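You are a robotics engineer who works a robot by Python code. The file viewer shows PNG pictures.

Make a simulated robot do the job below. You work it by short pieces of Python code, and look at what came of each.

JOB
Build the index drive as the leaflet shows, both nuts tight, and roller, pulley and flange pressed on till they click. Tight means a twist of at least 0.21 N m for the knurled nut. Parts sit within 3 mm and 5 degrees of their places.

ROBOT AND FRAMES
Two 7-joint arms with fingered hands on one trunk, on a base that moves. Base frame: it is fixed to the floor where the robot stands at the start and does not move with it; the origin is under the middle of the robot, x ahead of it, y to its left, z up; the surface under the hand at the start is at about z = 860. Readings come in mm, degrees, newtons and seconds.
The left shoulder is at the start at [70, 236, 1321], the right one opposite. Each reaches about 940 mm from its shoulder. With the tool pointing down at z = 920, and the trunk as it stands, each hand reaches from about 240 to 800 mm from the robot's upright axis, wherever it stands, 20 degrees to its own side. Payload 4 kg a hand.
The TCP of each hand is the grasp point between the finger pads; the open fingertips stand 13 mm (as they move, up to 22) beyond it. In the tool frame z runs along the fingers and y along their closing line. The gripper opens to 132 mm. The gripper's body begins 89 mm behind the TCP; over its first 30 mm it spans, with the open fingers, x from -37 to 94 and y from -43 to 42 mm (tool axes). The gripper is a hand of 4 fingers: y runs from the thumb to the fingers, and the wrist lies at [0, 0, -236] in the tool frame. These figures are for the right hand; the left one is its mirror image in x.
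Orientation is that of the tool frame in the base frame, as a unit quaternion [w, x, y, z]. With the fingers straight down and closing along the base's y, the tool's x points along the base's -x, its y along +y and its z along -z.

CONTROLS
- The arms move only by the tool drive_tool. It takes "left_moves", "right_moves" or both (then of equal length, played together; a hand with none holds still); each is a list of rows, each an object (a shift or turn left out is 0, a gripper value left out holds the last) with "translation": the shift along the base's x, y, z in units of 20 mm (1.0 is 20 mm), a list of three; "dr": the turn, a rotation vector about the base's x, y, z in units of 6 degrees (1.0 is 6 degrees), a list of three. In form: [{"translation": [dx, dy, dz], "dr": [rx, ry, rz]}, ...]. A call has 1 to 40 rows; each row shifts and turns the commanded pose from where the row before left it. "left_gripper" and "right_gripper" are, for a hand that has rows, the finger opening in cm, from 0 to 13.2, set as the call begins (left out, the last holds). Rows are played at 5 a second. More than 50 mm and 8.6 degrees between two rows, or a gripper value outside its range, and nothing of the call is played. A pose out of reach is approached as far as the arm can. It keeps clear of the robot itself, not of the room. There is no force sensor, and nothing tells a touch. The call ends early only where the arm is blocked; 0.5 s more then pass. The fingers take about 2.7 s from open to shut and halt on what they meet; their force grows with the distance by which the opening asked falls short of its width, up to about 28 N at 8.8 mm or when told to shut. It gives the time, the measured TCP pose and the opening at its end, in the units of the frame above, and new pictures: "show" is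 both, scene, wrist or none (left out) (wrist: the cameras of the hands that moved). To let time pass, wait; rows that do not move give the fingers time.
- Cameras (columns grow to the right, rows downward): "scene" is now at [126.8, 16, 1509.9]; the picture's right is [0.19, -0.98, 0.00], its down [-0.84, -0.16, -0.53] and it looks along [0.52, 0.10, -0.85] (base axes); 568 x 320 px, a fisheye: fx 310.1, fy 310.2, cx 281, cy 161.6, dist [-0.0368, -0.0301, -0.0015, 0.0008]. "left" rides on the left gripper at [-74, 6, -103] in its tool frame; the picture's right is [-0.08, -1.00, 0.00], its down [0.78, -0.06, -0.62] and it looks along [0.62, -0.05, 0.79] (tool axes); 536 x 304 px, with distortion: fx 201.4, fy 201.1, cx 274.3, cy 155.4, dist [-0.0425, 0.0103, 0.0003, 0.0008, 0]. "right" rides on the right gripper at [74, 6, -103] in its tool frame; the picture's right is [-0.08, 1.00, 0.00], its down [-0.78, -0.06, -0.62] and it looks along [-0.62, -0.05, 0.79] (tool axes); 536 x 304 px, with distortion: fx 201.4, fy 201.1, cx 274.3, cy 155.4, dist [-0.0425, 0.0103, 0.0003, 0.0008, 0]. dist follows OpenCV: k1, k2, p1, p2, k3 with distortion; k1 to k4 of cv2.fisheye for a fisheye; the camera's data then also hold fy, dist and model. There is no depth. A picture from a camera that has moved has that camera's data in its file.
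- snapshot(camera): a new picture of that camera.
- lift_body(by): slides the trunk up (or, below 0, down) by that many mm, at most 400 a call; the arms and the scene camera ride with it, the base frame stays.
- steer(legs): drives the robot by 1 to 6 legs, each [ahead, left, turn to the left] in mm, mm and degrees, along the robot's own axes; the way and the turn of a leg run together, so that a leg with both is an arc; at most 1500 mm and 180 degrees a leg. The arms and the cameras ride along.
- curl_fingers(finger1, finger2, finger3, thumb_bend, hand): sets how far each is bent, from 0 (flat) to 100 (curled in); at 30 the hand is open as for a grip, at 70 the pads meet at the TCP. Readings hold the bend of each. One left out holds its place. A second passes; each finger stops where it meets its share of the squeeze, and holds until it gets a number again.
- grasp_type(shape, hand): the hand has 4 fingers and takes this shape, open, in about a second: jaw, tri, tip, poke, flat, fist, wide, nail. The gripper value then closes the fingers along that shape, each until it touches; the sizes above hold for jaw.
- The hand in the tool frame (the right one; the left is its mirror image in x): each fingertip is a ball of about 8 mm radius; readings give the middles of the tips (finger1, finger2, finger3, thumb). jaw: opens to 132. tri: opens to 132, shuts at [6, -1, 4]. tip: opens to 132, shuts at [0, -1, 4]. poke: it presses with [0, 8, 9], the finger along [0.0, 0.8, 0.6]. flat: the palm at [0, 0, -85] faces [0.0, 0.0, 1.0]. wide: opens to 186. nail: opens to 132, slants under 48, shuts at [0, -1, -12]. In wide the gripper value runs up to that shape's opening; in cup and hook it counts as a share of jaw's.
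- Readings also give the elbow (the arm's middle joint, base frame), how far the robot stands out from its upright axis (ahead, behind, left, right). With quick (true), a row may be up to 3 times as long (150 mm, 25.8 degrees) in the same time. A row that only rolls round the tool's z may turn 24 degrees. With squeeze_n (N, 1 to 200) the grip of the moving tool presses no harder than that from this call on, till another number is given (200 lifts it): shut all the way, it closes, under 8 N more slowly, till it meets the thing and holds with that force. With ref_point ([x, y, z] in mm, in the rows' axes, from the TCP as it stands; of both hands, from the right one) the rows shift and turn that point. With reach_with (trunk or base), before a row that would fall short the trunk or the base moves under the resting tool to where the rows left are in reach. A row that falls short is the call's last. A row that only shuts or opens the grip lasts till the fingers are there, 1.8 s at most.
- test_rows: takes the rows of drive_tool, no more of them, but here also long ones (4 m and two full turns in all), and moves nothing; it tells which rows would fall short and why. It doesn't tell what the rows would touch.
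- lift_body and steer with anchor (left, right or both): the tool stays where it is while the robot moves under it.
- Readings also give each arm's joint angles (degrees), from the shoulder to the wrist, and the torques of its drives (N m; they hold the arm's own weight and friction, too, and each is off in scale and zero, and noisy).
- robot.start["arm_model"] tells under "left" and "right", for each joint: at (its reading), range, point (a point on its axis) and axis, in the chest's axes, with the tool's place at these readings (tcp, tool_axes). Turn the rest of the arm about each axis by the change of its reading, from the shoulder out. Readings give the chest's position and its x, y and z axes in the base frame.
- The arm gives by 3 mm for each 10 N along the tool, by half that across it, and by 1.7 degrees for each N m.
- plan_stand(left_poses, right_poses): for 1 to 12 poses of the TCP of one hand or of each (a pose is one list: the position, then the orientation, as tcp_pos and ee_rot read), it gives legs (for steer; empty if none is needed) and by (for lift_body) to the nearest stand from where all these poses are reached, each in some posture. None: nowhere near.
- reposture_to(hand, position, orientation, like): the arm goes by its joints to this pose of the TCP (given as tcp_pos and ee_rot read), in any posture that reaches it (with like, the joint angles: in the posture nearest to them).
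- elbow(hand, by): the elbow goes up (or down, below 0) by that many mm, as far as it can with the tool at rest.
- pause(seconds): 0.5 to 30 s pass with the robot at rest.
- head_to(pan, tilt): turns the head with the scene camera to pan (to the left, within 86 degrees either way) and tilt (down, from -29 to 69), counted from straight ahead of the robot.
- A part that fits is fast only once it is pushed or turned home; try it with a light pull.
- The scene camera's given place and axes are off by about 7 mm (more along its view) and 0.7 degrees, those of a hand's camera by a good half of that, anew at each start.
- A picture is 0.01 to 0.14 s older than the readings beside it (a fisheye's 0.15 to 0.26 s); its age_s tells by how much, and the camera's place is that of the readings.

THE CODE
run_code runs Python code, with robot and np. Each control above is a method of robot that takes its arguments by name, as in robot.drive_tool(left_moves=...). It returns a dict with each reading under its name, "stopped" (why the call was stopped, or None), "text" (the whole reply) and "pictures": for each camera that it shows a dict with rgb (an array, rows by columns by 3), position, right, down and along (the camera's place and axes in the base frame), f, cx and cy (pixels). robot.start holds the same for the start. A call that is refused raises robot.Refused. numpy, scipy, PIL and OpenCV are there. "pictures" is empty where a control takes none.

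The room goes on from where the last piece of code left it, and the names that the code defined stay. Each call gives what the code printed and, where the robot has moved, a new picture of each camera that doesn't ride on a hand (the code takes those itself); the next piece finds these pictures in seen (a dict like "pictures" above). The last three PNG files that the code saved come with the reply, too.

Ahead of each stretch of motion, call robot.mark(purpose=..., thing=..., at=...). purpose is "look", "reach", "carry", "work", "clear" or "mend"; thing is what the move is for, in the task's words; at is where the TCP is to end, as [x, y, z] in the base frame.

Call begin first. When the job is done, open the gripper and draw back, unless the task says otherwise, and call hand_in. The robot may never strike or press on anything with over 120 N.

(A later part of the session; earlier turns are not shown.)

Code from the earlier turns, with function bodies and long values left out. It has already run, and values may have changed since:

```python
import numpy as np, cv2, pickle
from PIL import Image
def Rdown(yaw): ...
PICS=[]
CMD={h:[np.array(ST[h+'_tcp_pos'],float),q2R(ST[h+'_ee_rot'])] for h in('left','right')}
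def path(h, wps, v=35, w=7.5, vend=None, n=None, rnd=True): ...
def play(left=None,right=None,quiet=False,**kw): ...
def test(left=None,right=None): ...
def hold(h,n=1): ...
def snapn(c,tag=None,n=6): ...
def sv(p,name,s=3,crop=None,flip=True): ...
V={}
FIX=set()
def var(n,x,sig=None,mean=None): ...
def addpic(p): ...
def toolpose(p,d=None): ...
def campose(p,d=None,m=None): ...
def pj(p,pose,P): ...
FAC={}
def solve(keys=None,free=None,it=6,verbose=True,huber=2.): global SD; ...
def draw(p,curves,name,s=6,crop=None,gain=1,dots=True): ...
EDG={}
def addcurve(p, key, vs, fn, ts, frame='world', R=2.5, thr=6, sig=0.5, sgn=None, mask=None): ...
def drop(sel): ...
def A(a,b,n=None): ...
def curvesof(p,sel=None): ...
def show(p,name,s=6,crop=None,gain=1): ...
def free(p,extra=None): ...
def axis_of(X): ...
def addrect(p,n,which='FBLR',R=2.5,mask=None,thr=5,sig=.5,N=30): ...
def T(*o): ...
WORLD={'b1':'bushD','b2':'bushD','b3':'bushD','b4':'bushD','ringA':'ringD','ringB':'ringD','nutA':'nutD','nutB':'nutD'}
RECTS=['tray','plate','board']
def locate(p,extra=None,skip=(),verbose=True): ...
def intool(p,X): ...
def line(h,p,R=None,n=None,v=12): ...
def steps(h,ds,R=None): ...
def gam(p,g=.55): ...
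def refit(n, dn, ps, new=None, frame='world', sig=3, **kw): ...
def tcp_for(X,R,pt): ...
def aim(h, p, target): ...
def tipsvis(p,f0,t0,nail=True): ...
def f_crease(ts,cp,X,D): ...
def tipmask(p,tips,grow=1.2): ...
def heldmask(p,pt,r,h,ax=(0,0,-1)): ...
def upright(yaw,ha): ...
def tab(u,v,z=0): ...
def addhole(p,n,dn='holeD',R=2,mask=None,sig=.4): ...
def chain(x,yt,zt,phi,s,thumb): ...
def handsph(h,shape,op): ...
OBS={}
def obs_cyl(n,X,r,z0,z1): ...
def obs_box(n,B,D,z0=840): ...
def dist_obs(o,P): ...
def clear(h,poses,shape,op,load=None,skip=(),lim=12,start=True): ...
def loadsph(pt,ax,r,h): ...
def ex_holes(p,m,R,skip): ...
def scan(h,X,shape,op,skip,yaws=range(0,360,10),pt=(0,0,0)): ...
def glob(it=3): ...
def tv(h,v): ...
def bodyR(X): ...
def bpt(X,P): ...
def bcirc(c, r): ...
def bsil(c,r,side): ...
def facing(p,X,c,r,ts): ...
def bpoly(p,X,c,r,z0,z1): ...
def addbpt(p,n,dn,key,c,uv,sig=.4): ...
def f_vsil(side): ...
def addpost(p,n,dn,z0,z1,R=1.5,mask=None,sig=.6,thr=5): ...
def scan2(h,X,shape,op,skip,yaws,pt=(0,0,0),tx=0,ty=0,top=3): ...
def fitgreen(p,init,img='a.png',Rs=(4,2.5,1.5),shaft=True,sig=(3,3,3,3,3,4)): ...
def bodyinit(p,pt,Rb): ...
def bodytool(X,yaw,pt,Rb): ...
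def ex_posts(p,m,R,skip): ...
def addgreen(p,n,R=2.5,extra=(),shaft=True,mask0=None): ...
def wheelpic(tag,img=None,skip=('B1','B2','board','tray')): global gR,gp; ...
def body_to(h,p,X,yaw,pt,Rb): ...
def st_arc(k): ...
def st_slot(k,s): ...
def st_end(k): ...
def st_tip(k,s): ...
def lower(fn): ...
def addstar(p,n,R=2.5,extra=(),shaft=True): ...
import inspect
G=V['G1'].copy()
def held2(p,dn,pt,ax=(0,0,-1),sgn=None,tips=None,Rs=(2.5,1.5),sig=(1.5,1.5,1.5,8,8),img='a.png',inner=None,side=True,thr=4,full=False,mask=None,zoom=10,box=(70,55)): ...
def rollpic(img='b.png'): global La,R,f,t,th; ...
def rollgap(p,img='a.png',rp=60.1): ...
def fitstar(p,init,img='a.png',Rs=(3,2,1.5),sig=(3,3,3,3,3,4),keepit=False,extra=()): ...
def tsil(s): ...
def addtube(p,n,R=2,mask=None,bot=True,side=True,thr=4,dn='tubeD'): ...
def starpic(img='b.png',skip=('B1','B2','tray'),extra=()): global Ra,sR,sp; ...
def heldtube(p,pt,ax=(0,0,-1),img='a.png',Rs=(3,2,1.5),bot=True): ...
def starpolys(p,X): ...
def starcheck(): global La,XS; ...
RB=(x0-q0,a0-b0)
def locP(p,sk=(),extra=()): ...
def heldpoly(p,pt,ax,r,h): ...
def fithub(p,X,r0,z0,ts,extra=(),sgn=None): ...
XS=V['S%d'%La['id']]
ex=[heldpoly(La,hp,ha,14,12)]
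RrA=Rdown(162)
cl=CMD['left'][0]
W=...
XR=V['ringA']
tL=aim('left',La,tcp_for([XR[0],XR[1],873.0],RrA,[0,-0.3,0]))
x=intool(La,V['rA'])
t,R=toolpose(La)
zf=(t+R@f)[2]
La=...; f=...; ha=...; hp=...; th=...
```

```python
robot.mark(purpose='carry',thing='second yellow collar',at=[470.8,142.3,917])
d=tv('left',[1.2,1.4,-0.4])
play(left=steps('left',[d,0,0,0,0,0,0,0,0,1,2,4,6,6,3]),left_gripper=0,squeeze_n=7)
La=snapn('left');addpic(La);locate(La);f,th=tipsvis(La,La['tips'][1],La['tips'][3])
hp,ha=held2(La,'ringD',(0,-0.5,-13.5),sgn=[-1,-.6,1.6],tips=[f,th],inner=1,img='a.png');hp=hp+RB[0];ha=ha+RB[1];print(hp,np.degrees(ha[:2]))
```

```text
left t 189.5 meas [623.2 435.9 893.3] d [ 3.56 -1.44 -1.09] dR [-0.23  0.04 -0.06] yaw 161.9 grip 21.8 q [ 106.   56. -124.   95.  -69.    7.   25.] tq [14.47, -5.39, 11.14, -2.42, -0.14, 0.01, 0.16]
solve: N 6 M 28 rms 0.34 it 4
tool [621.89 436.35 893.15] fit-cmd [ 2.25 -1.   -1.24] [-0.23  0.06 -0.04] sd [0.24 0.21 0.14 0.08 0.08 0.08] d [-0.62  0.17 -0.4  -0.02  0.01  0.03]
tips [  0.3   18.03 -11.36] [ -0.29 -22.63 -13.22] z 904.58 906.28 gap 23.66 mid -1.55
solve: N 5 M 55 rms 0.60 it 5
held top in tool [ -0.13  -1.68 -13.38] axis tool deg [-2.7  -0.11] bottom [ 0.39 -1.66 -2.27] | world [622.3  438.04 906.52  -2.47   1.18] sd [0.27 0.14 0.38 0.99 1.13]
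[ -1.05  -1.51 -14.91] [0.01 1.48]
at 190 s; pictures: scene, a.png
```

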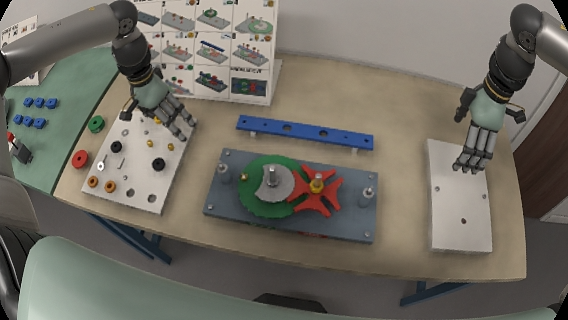

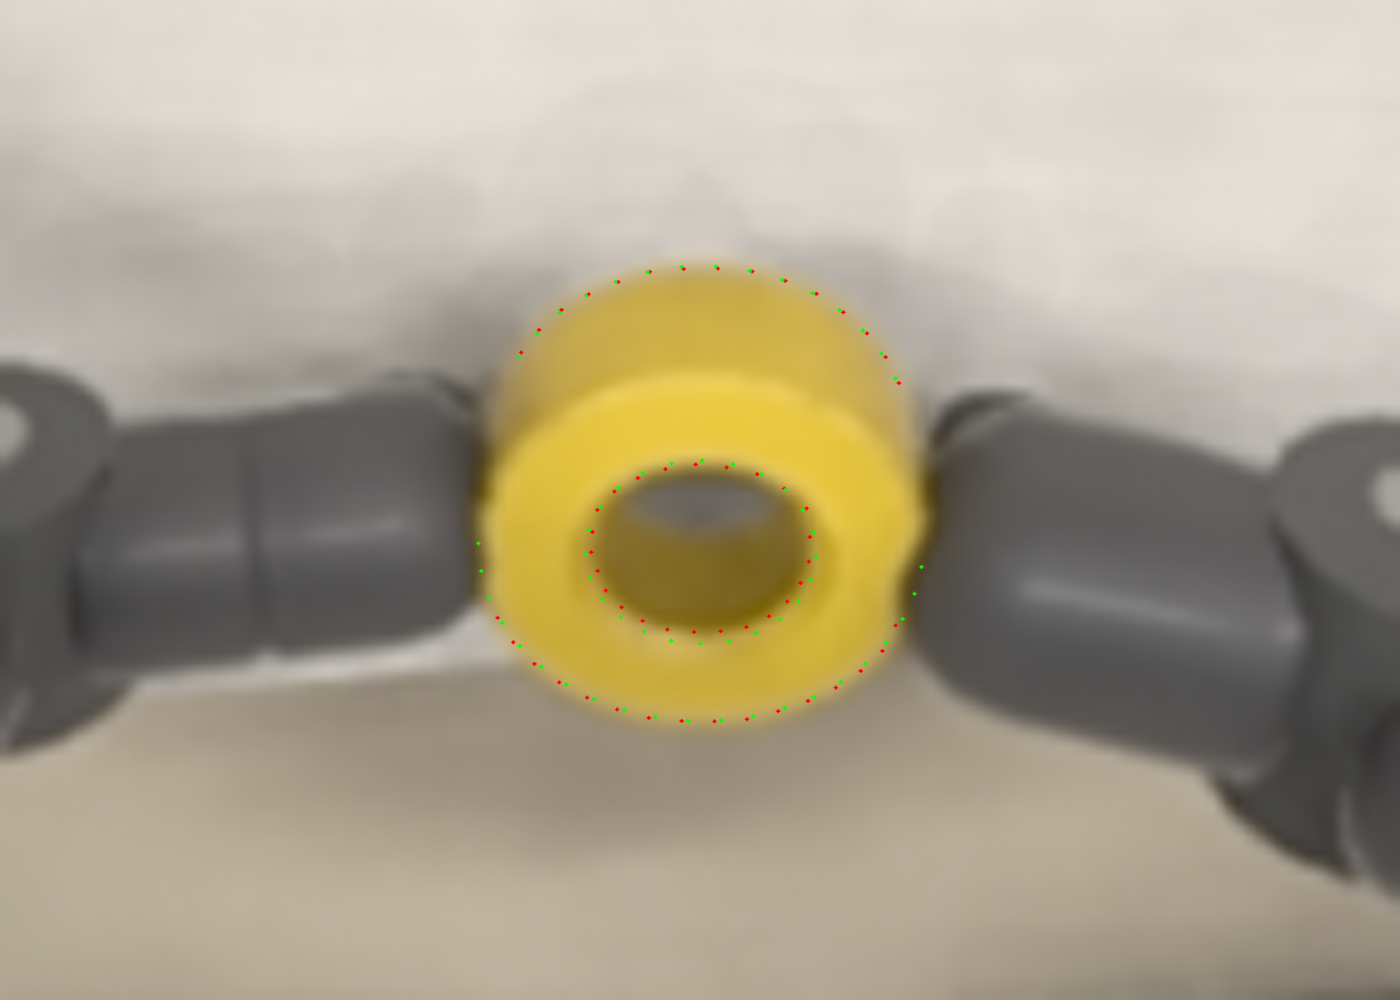

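```python
OBS.pop('ringA');Rg=upright(96,ha)
PL=tcp_for([470.8-1.7,142.3+.4,965.5+9],Rg,hp-ha*11.3)
cl=CMD['left'][0]
W=path('left',[(cl+[-3,-6,28],Rdown(160)),([570,320,975],Rdown(132)),([505,190,995],Rdown(104)),(PL+[6,10,14],Rg),(PL,None)],v=40,w=7.8)
clear('left',W,'nail',22,load=loadsph(hp,ha,13,11))
if test(W):
    play(left=W)
    La=snapn('left');t,R=locP(La);f,th=tipsvis(La,La['tips'][1],La['tips'][3])
    hp,ha=held2(La,'ringD',hp-RB[0],ha-RB[1],sgn=[-1,-.6,1.6],tips=[f,th],inner=1,img='a.png');hp=hp+RB[0];ha=ha+RB[1];print(hp,np.degrees(ha[:2]))
    ex=[heldpoly(La,hp,ha,14,12),bpoly(La,np.r_[V['B2'][:2],910.6,0,0,84],[0,0],61,-10,0),bpoly(La,np.r_[V['sL'][:2],879,0,0,0],[0,0],12,0,76),bpoly(La,G,[60,0],8,0,13)]
    n='Gx';var(n,[470.8,142.4,898.2,0,0,82.9],[1,1,.5,.7,.7,2])
    for R_ in(2.5,1.5): addgreen(La,n,R_,extra=ex);solve([k for k in FAC if n in FAC[k][0]],free={n})
    XG=V[n].copy();print(XG,SD[n]);nh=fithub(La,XG,12,19,A(0,360,40),ex);show(gam(La,.8),'b.png',3);drop(lambda k:':Gx:' in k[1] or nh in k[1])
```

```text
clearance {'gshaft': (np.float64(1.3), 12, [-1.0, -2.0, -9.0])}
every row is in reach
left t 193.1 meas [470.3 139.9 970.2] d [ 2.97 -1.56 -0.75] dR [ 0.    0.06 -0.16] yaw 95.8 grip 21.3 q [ 114.   25. -112.  124.  -68.   12.   20.] tq [14.57, 0.23, 9.85, -2.84, -0.1, 0.01, 0.13]
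solve: N 6 M 41 rms 0.28 it 3
tool [469.8  140.17 970.05] fit-cmd [ 2.47 -1.29 -0.9 ] [-0.05  0.02 -0.1 ] sd [0.22 0.52 0.25 0.07 0.08 0.06] d [ 0.18  0.1   0.03 -0.01 -0.01  0.02]
tips [  0.09  17.75 -10.46] [ -0.29 -22.62 -13.04] z 980.97 982.49 gap 23.37 mid -1.69
solve: N 5 M 51 rms 0.56 it 5
held top in tool [ -0.11  -1.45 -13.4 ] axis tool deg [-3.    0.93] bottom [ 0.47 -1.63 -2.3 ] | world [471.58 140.48 983.4    0.26   3.11] sd [0.13 0.29 0.4  1.22 0.99]
[ -1.03  -1.27 -14.93] [-0.29  2.52]
solve: N 6 M 91 rms 0.85 it 6
solve: N 6 M 88 rms 0.75 it 6
[470.41 142.08 898.57   0.22  -0.59  82.55] [0.06 0.09 0.16 0.15 0.25 0.22]
hub r,z [11.86 19.28] [0.1  0.35]
at 193 s; pictures: scene, a.png, b.png
```

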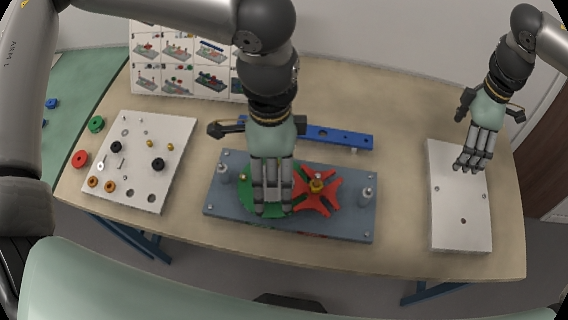

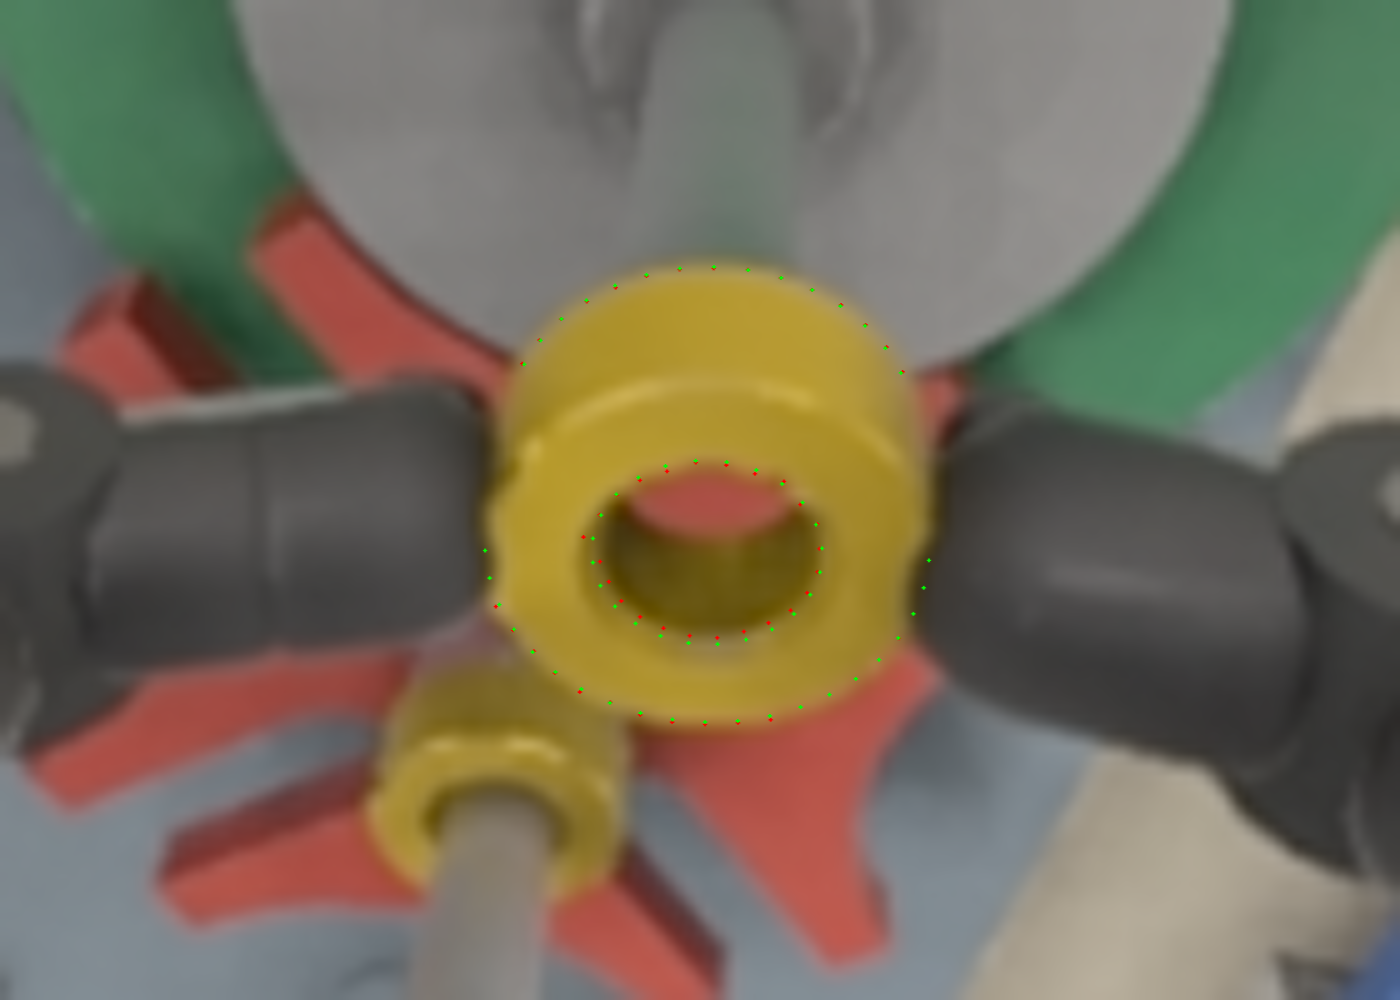

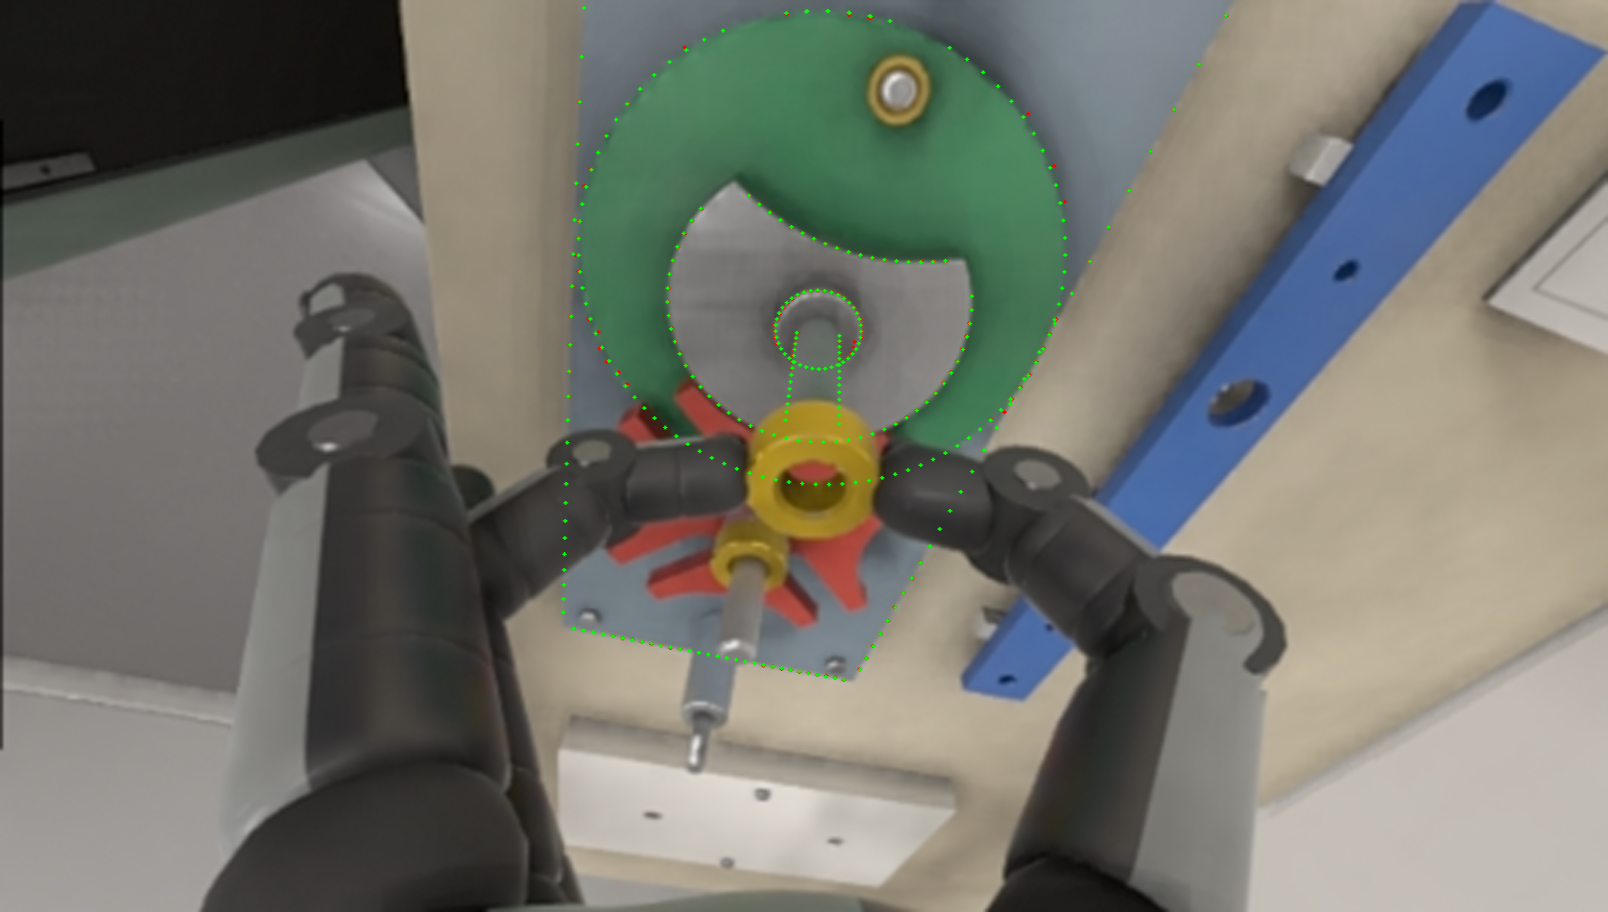

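```python
t,R=toolpose(La);rb=np.array([-0.1,-1.7,-3.2]);top=np.array([470.6,141.9,965.7])
d=top-(t+R@rb);print(d)
play(left=steps('left',[[d[0]*.7,d[1]*.7,-1.5],[d[0]*.3,d[1]*.3,-2.5],-2.5,-2.5,-3,-3.5]))
La=snapn('left');t,R=locP(La);sv(gam(La,.7),'a.png',6,(170,80,370,220));print(t+R@rb)
```

```text
[-0.96  1.44 -7.5 ]
left t 194.7 meas [469.3 142.8 955.9] d [ 2.93 -0.1   0.45] dR [ 0.    0.06 -0.16] yaw 95.8 grip 20.5 q [ 112.   24. -113.  124.  -67.   10.   20.] tq [14.19, -0.61, 9.53, -2.42, -0.07, 0.08, 0.12]
solve: N 6 M 35 rms 0.24 it 2
tool [468.34 142.07 956.03] fit-cmd [ 1.98 -0.83  0.58] [-0.08  0.   -0.12] sd [0.23 0.54 0.3  0.07 0.08 0.06] d [-0.6  -0.21  0.21 -0.05  0.02  0.03]
[470.11 142.36 959.18]
at 195 s; pictures: scene, a.png
```

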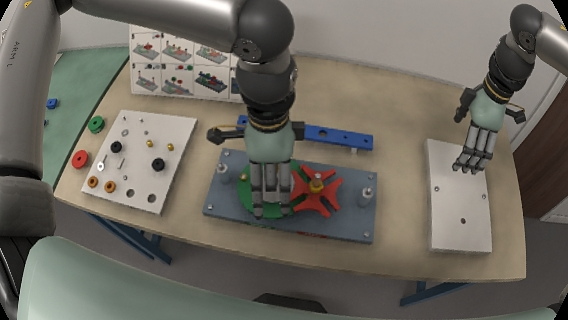

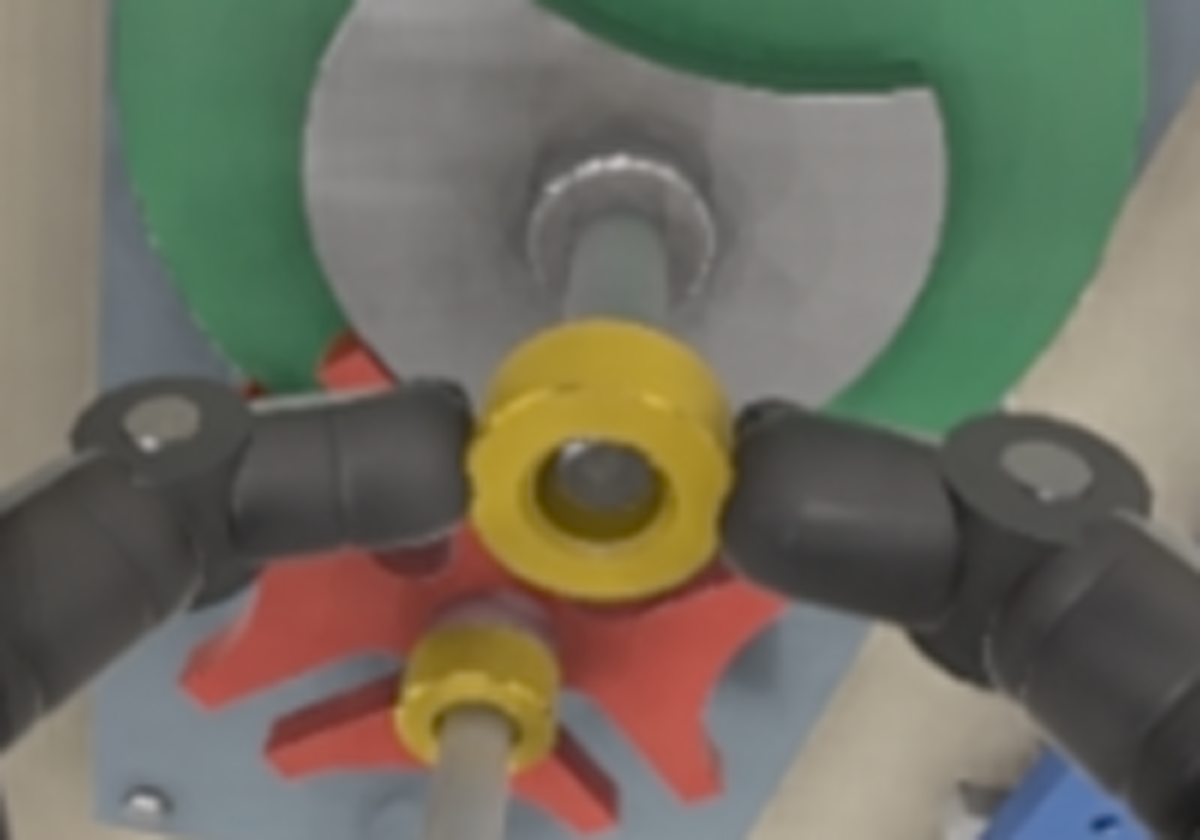

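```python
play(left=steps('left',[[0.3,-.2,-4],-8,-11,-9,-6,-3]))
La=snapn('left');t,R=locP(La);sv(gam(La,.7),'a.png',6,(170,80,370,220));print(t+R@rb)
near=[p for p in PICS if p['cam']=='left' and 'cmd' in p and p['tcp'][1]>380]
ims=[]
for p in near:
    for X in([554,392.7,885],[560.3,452.2,885]):
        po=campose(p);v=np.array(X)-po[0];c=pj(p,po,np.array([X]))[0]
        if 25<c[0]<510 and 25<c[1]<280 and np.linalg.norm(v)<210 and free(p)(c[None])[0]:
            im=draw(gam(p,.8),[],None,4,(c[0]-24,c[1]-24,c[0]+24,c[1]+24))
            if im.shape[:2]==(192,192): cv2.putText(im,'%d %s %.0f'%(p['id'],'1' if X[1]<400 else '2',np.degrees(np.arccos(-v[2]/np.linalg.norm(v)))),(3,16),0,.55,(255,0,0),2);ims.append(im)
ims=ims[-32:];ims+=[ims[0]*0]*(-len(ims)%8)
Image.fromarray(np.vstack([np.hstack(ims[i:i+8]) for i in range(0,len(ims),8)])).save('b.png')
```

```text
left t 196.1 meas [468.3 141.4 915.9] d [ 1.63 -1.3   1.45] dR [ 0.    0.06 -0.16] yaw 95.8 grip 20.6 q [ 108.   23. -116.  122.  -65.    5.   18.] tq [13.87, -0.49, 8.47, -1.16, -0.11, -0.08, 0.17]
solve: N 6 M 30 rms 0.21 it 2
tool [468.53 141.78 915.68] fit-cmd [ 1.87 -0.92  1.23] [-0.06 -0.03 -0.14] sd [0.18 0.55 0.2  0.06 0.08 0.07] d [ 0.25  0.13 -0.16 -0.   -0.    0.03]
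[470.29 142.06 918.83]
at 196 s; pictures: scene, a.png, b.png
```

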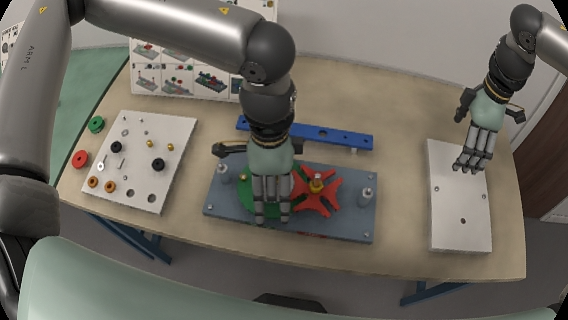

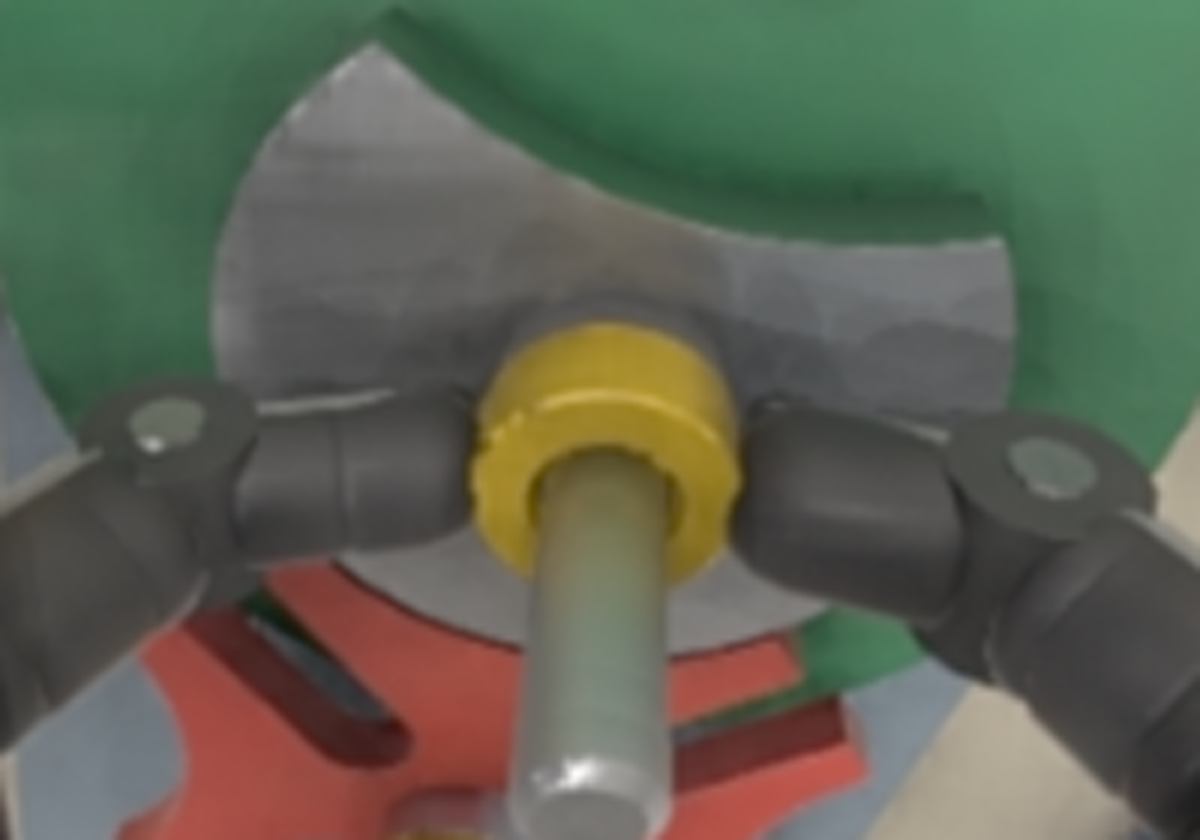

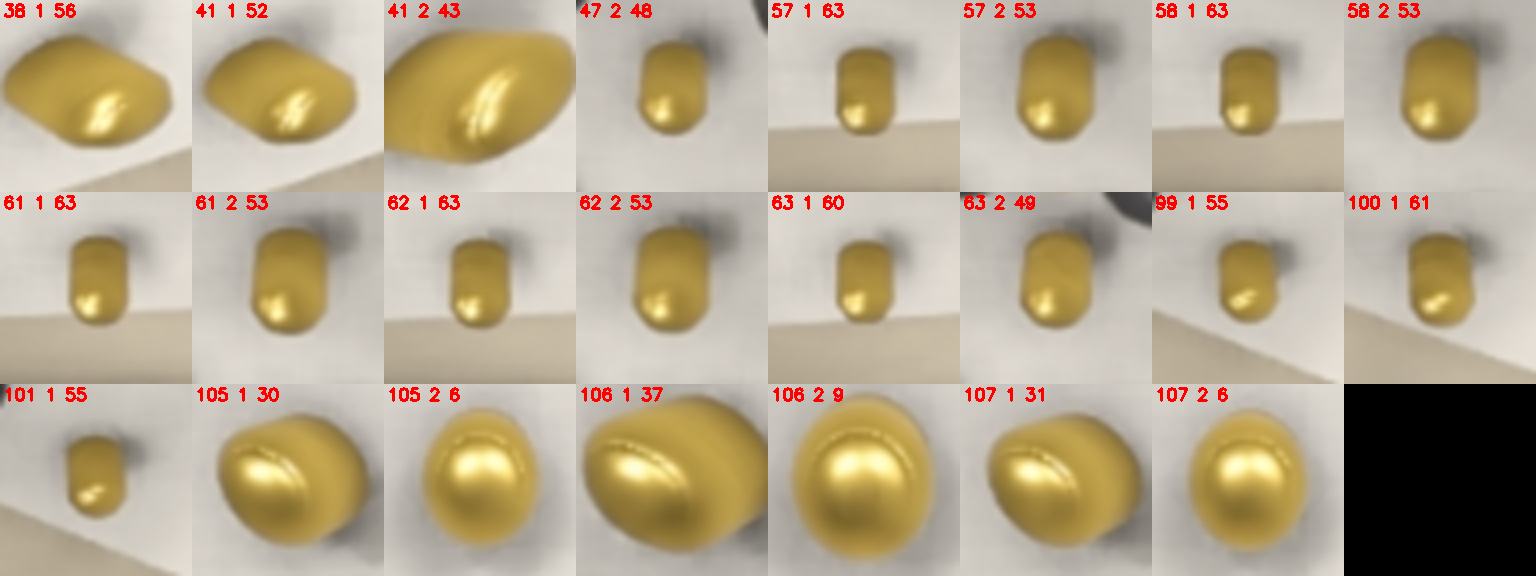

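```python
def revsil(prof):
    # silhouette of a convex body of revolution; prof(D)->[(r,z)], z along the axis from X
    def fn(ts,cp,X,D):
        a=axis_of(X);pr=np.array(prof(D));c0=X[:3]+a*pr[:,1].mean();w=c0-cp;w/=np.linalg.norm(w);e1=np.cross(w,a);e1/=np.linalg.norm(e1);e2=np.cross(w,e1)
        n0=np.outer(np.cos(ts),e1)+np.outer(np.sin(ts),e2);k=np.zeros(len(ts))
        for it in range(3):
            n=n0-k[:,None]*w;h=n-np.outer(n@a,a);h/=np.linalg.norm(h,axis=1,keepdims=True)
            P=X[:3]+pr[None,:,1,None]*a+pr[None,:,0,None]*h[:,None,:];v=P-cp;q=(v*n0[:,None,:]).sum(2)/(v@w);j=q.argmax(1);k=q.max(1)
        return P[np.arange(len(ts)),j]
    return fn
oilprof=lambda D:[(D[0],0),(D[0],D[1]),(D[0]*.5+D[2]*.5+D[4],D[1]*.5+D[3]*.5),(D[2],D[3])]
var('oilD',[7,15,3,20,.5],[1,4,2,4,.5]);var('oil1',[554,392.7,875.1],[3,3,.3]);var('oil2',[560.3,452.2,875.1],[3,3,.3])
def addoil(p,n,R=2,mask=None,sgn=[-1,-.6,1.6]): return addcurve(p,'c:'+n+':sil',[n,'oilD'],revsil(oilprof),A(0,360,48),R=R,mask=mask or free(p),sgn=sgn,thr=4)
byid={p['id']:p for p in PICS}
use=[(38,'oil1'),(41,'oil1'),(47,'oil2'),(58,'oil1'),(58,'oil2'),(63,'oil1'),(63,'oil2'),(99,'oil1'),(100,'oil1'),(105,'oil1'),(105,'oil2'),(106,'oil1'),(106,'oil2'),(107,'oil2')]
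for R_ in(4,2.5,1.5):
    for i,n in use: addoil(byid[i],n,R_)
    solve([k for k in FAC if 'oilD' in FAC[k][0]],free={'oil1','oil2','oilD'})
print(V['oil1'],V['oil2'],V['oilD'],SD['oilD'])
ims=[]
for i,n in use[:12]:
    p=byid[i];c=pj(p,campose(p),V[n]+[0,0,10])[0];im=draw(gam(p,.8),[EDG[('cv',i,'c:'+n+':sil')],np.vstack(curvesof(p,lambda k:n in k))],None,8,(c[0]-24,c[1]-24,c[0]+24,c[1]+24));ims.append(cv2.resize(im,(384,384)))
Image.fromarray(np.vstack([np.hstack(ims[i:i+4]) for i in range(0,12,4)])).save('a.png')
drop(lambda k:':sil' in k[1]);FIX.add('oilD')
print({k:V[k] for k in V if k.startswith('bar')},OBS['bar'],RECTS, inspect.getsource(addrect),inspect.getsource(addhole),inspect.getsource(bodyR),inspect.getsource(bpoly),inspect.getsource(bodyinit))
```

```text
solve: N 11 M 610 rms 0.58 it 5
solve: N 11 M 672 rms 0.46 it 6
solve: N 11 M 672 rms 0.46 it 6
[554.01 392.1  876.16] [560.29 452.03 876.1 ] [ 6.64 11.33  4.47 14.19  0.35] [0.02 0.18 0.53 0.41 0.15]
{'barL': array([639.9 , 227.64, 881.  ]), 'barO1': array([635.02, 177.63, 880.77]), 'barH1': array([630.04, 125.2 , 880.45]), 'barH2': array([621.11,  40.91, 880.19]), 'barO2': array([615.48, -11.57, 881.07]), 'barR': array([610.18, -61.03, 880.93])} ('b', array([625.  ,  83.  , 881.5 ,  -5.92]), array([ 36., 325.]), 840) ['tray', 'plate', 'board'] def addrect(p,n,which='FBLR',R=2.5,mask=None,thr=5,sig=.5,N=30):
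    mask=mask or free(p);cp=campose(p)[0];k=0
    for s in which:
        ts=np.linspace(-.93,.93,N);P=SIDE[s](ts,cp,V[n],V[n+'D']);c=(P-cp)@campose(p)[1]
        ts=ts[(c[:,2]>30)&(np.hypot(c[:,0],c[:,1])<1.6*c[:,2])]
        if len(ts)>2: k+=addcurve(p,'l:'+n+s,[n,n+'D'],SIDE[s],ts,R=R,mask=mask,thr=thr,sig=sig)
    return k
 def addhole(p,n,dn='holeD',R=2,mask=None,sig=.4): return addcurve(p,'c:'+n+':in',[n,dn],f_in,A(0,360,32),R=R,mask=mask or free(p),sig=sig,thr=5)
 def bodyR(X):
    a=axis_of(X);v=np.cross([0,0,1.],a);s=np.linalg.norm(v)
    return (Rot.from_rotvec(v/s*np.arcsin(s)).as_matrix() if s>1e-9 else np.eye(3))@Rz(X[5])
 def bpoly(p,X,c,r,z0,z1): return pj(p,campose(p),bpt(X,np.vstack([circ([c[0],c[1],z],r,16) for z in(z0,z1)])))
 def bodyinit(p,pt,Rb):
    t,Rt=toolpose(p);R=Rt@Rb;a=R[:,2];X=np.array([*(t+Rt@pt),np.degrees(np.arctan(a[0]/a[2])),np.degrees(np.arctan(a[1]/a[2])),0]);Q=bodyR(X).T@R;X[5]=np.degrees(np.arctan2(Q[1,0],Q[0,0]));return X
at 196 s; pictures: a.png
```

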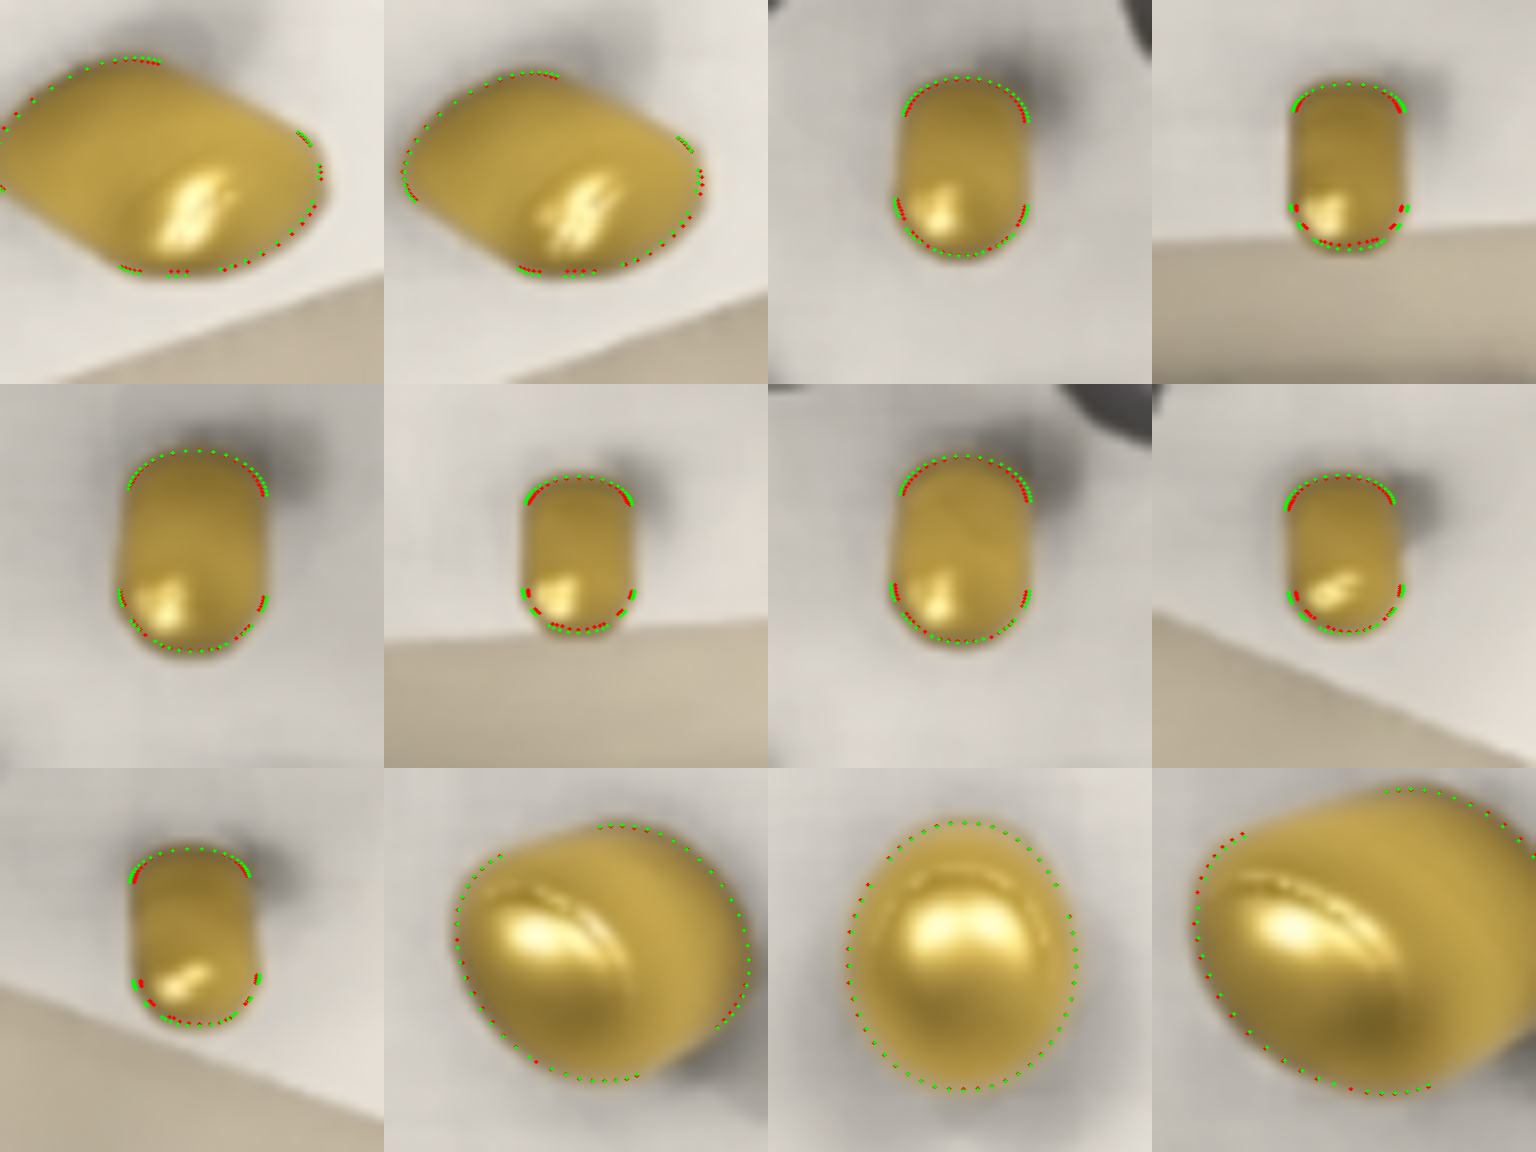

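```python
obs_cyl('oil1',V['oil1'],7,870,891.5);obs_cyl('oil2',V['oil2'],7,870,891.5)
# barD: half length, half width, thickness, stud pos, stud r, oiler pos, oiler r, big pos, big r
var('barD',[162.5,18,10,145,5,95,3.3,42.5,10.5],[3,1.5,2,.7,1,1,1,.5,1])
def bar_side(s,z): return lambda ts,cp,X,D: bpt(X,np.c_[ts*D[0],s*D[1]+0*ts,-z*D[2]+0*ts])
def bar_end(s,z): return lambda ts,cp,X,D: bpt(X,np.c_[s*D[0]+0*ts,ts*D[1],-z*D[2]+0*ts])
def bar_hole(s,i): return lambda ts,cp,X,D: bpt(X,np.c_[s*D[i]+D[i+1]*np.cos(ts),D[i+1]*np.sin(ts),0*ts])
def addbar(p,n,R=2,extra=(),holes=(3,5,7),thr=5):
    X=V[n];D=V['barD'];po=campose(p);cp=po[0];cb=bodyR(X).T@(cp-X[:3]);m=free(p,list(extra))
    def vis(fn,ts):
        c=(fn(ts,cp,X,D)-cp)@po[1];return ts[(c[:,2]>30)&(np.hypot(c[:,0],c[:,1])<1.6*c[:,2])]
    for s in(1,-1):
        for nm,mk,ts,face in(('s',bar_side,np.linspace(-.97,.97,50),s*cb[1]-D[1]),('e',bar_end,np.linspace(-.8,.8,8),s*cb[0]-D[0])):
            for z in([0,1] if face>25 else [0] if face<0 else []):
                t_=vis(mk(s,z),ts)
                if len(t_)>2: addcurve(p,'l:%s:%s%d%d'%(n,nm,s,z),[n,'barD'],mk(s,z),t_,R=R if (z or face<0) else min(R,1.5),mask=m,thr=thr,sig=.5 if (z or face<0) else .8)
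        for i in holes:
            t_=vis(bar_hole(s,i),A(0,360,24 if i==7 else 14))
            if len(t_)>8: addcurve(p,'c:%s:h%d%d'%(n,s,i),[n,'barD'],bar_hole(s,i),t_,R=min(R,2),mask=m,thr=thr-1,sgn=1,sig=.5)
var('bar0',[625.3,83.1,880.8,0,0,84.1],[3,3,2,.5,.1,1])
ps=[p for p in PICS if p['cam']=='left' and 'cmd' in p and p['id']>84 and p['tcp'][1]<300 and p['tcp'][2]>950]
print([(p['id'],p['tcp'].round(0).tolist()) for p in ps])
ps=[p for p in ps if 'd%d'%p['id'] in V][::2]
for R_ in(3,2,1.5):
    for p in ps: addbar(p,'bar0',R_)
    solve([k for k in FAC if 'barD' in FAC[k][0]],free={'bar0','barD'})
print(V['bar0'],SD['bar0'],V['barD'],SD['barD'])
show(gam(ps[-1],.8),'a.png',3);show(gam(ps[0],.8),'b.png',3)
```

```text
[(85, [482.0, 244.0, 1001.0]), (87, [483.0, 244.0, 1001.0]), (89, [483.0, 244.0, 1001.0]), (90, [479.0, 244.0, 990.0]), (91, [480.0, 244.0, 975.0]), (96, [450.0, -43.0, 993.0]), (97, [450.0, -47.0, 973.0]), (102, [460.0, 57.0, 973.0]), (103, [460.0, 57.0, 954.0]), (108, [470.0, 140.0, 970.0]), (109, [469.0, 143.0, 956.0])]
solve: N 15 M 700 rms 0.53 it 6
solve: N 15 M 705 rms 0.51 it 6
solve: N 15 M 687 rms 0.42 it 4
[625.61  83.48 881.06   0.45  -0.02  84.01] [0.16 0.1  0.19 0.37 0.07 0.06] [162.3   19.24   9.45 145.12   4.46  95.11   3.19  42.6   10.11] [0.12 0.12 0.15 0.11 0.06 0.11 0.08 0.09 0.07]
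at 196 s; pictures: a.png, b.png
```

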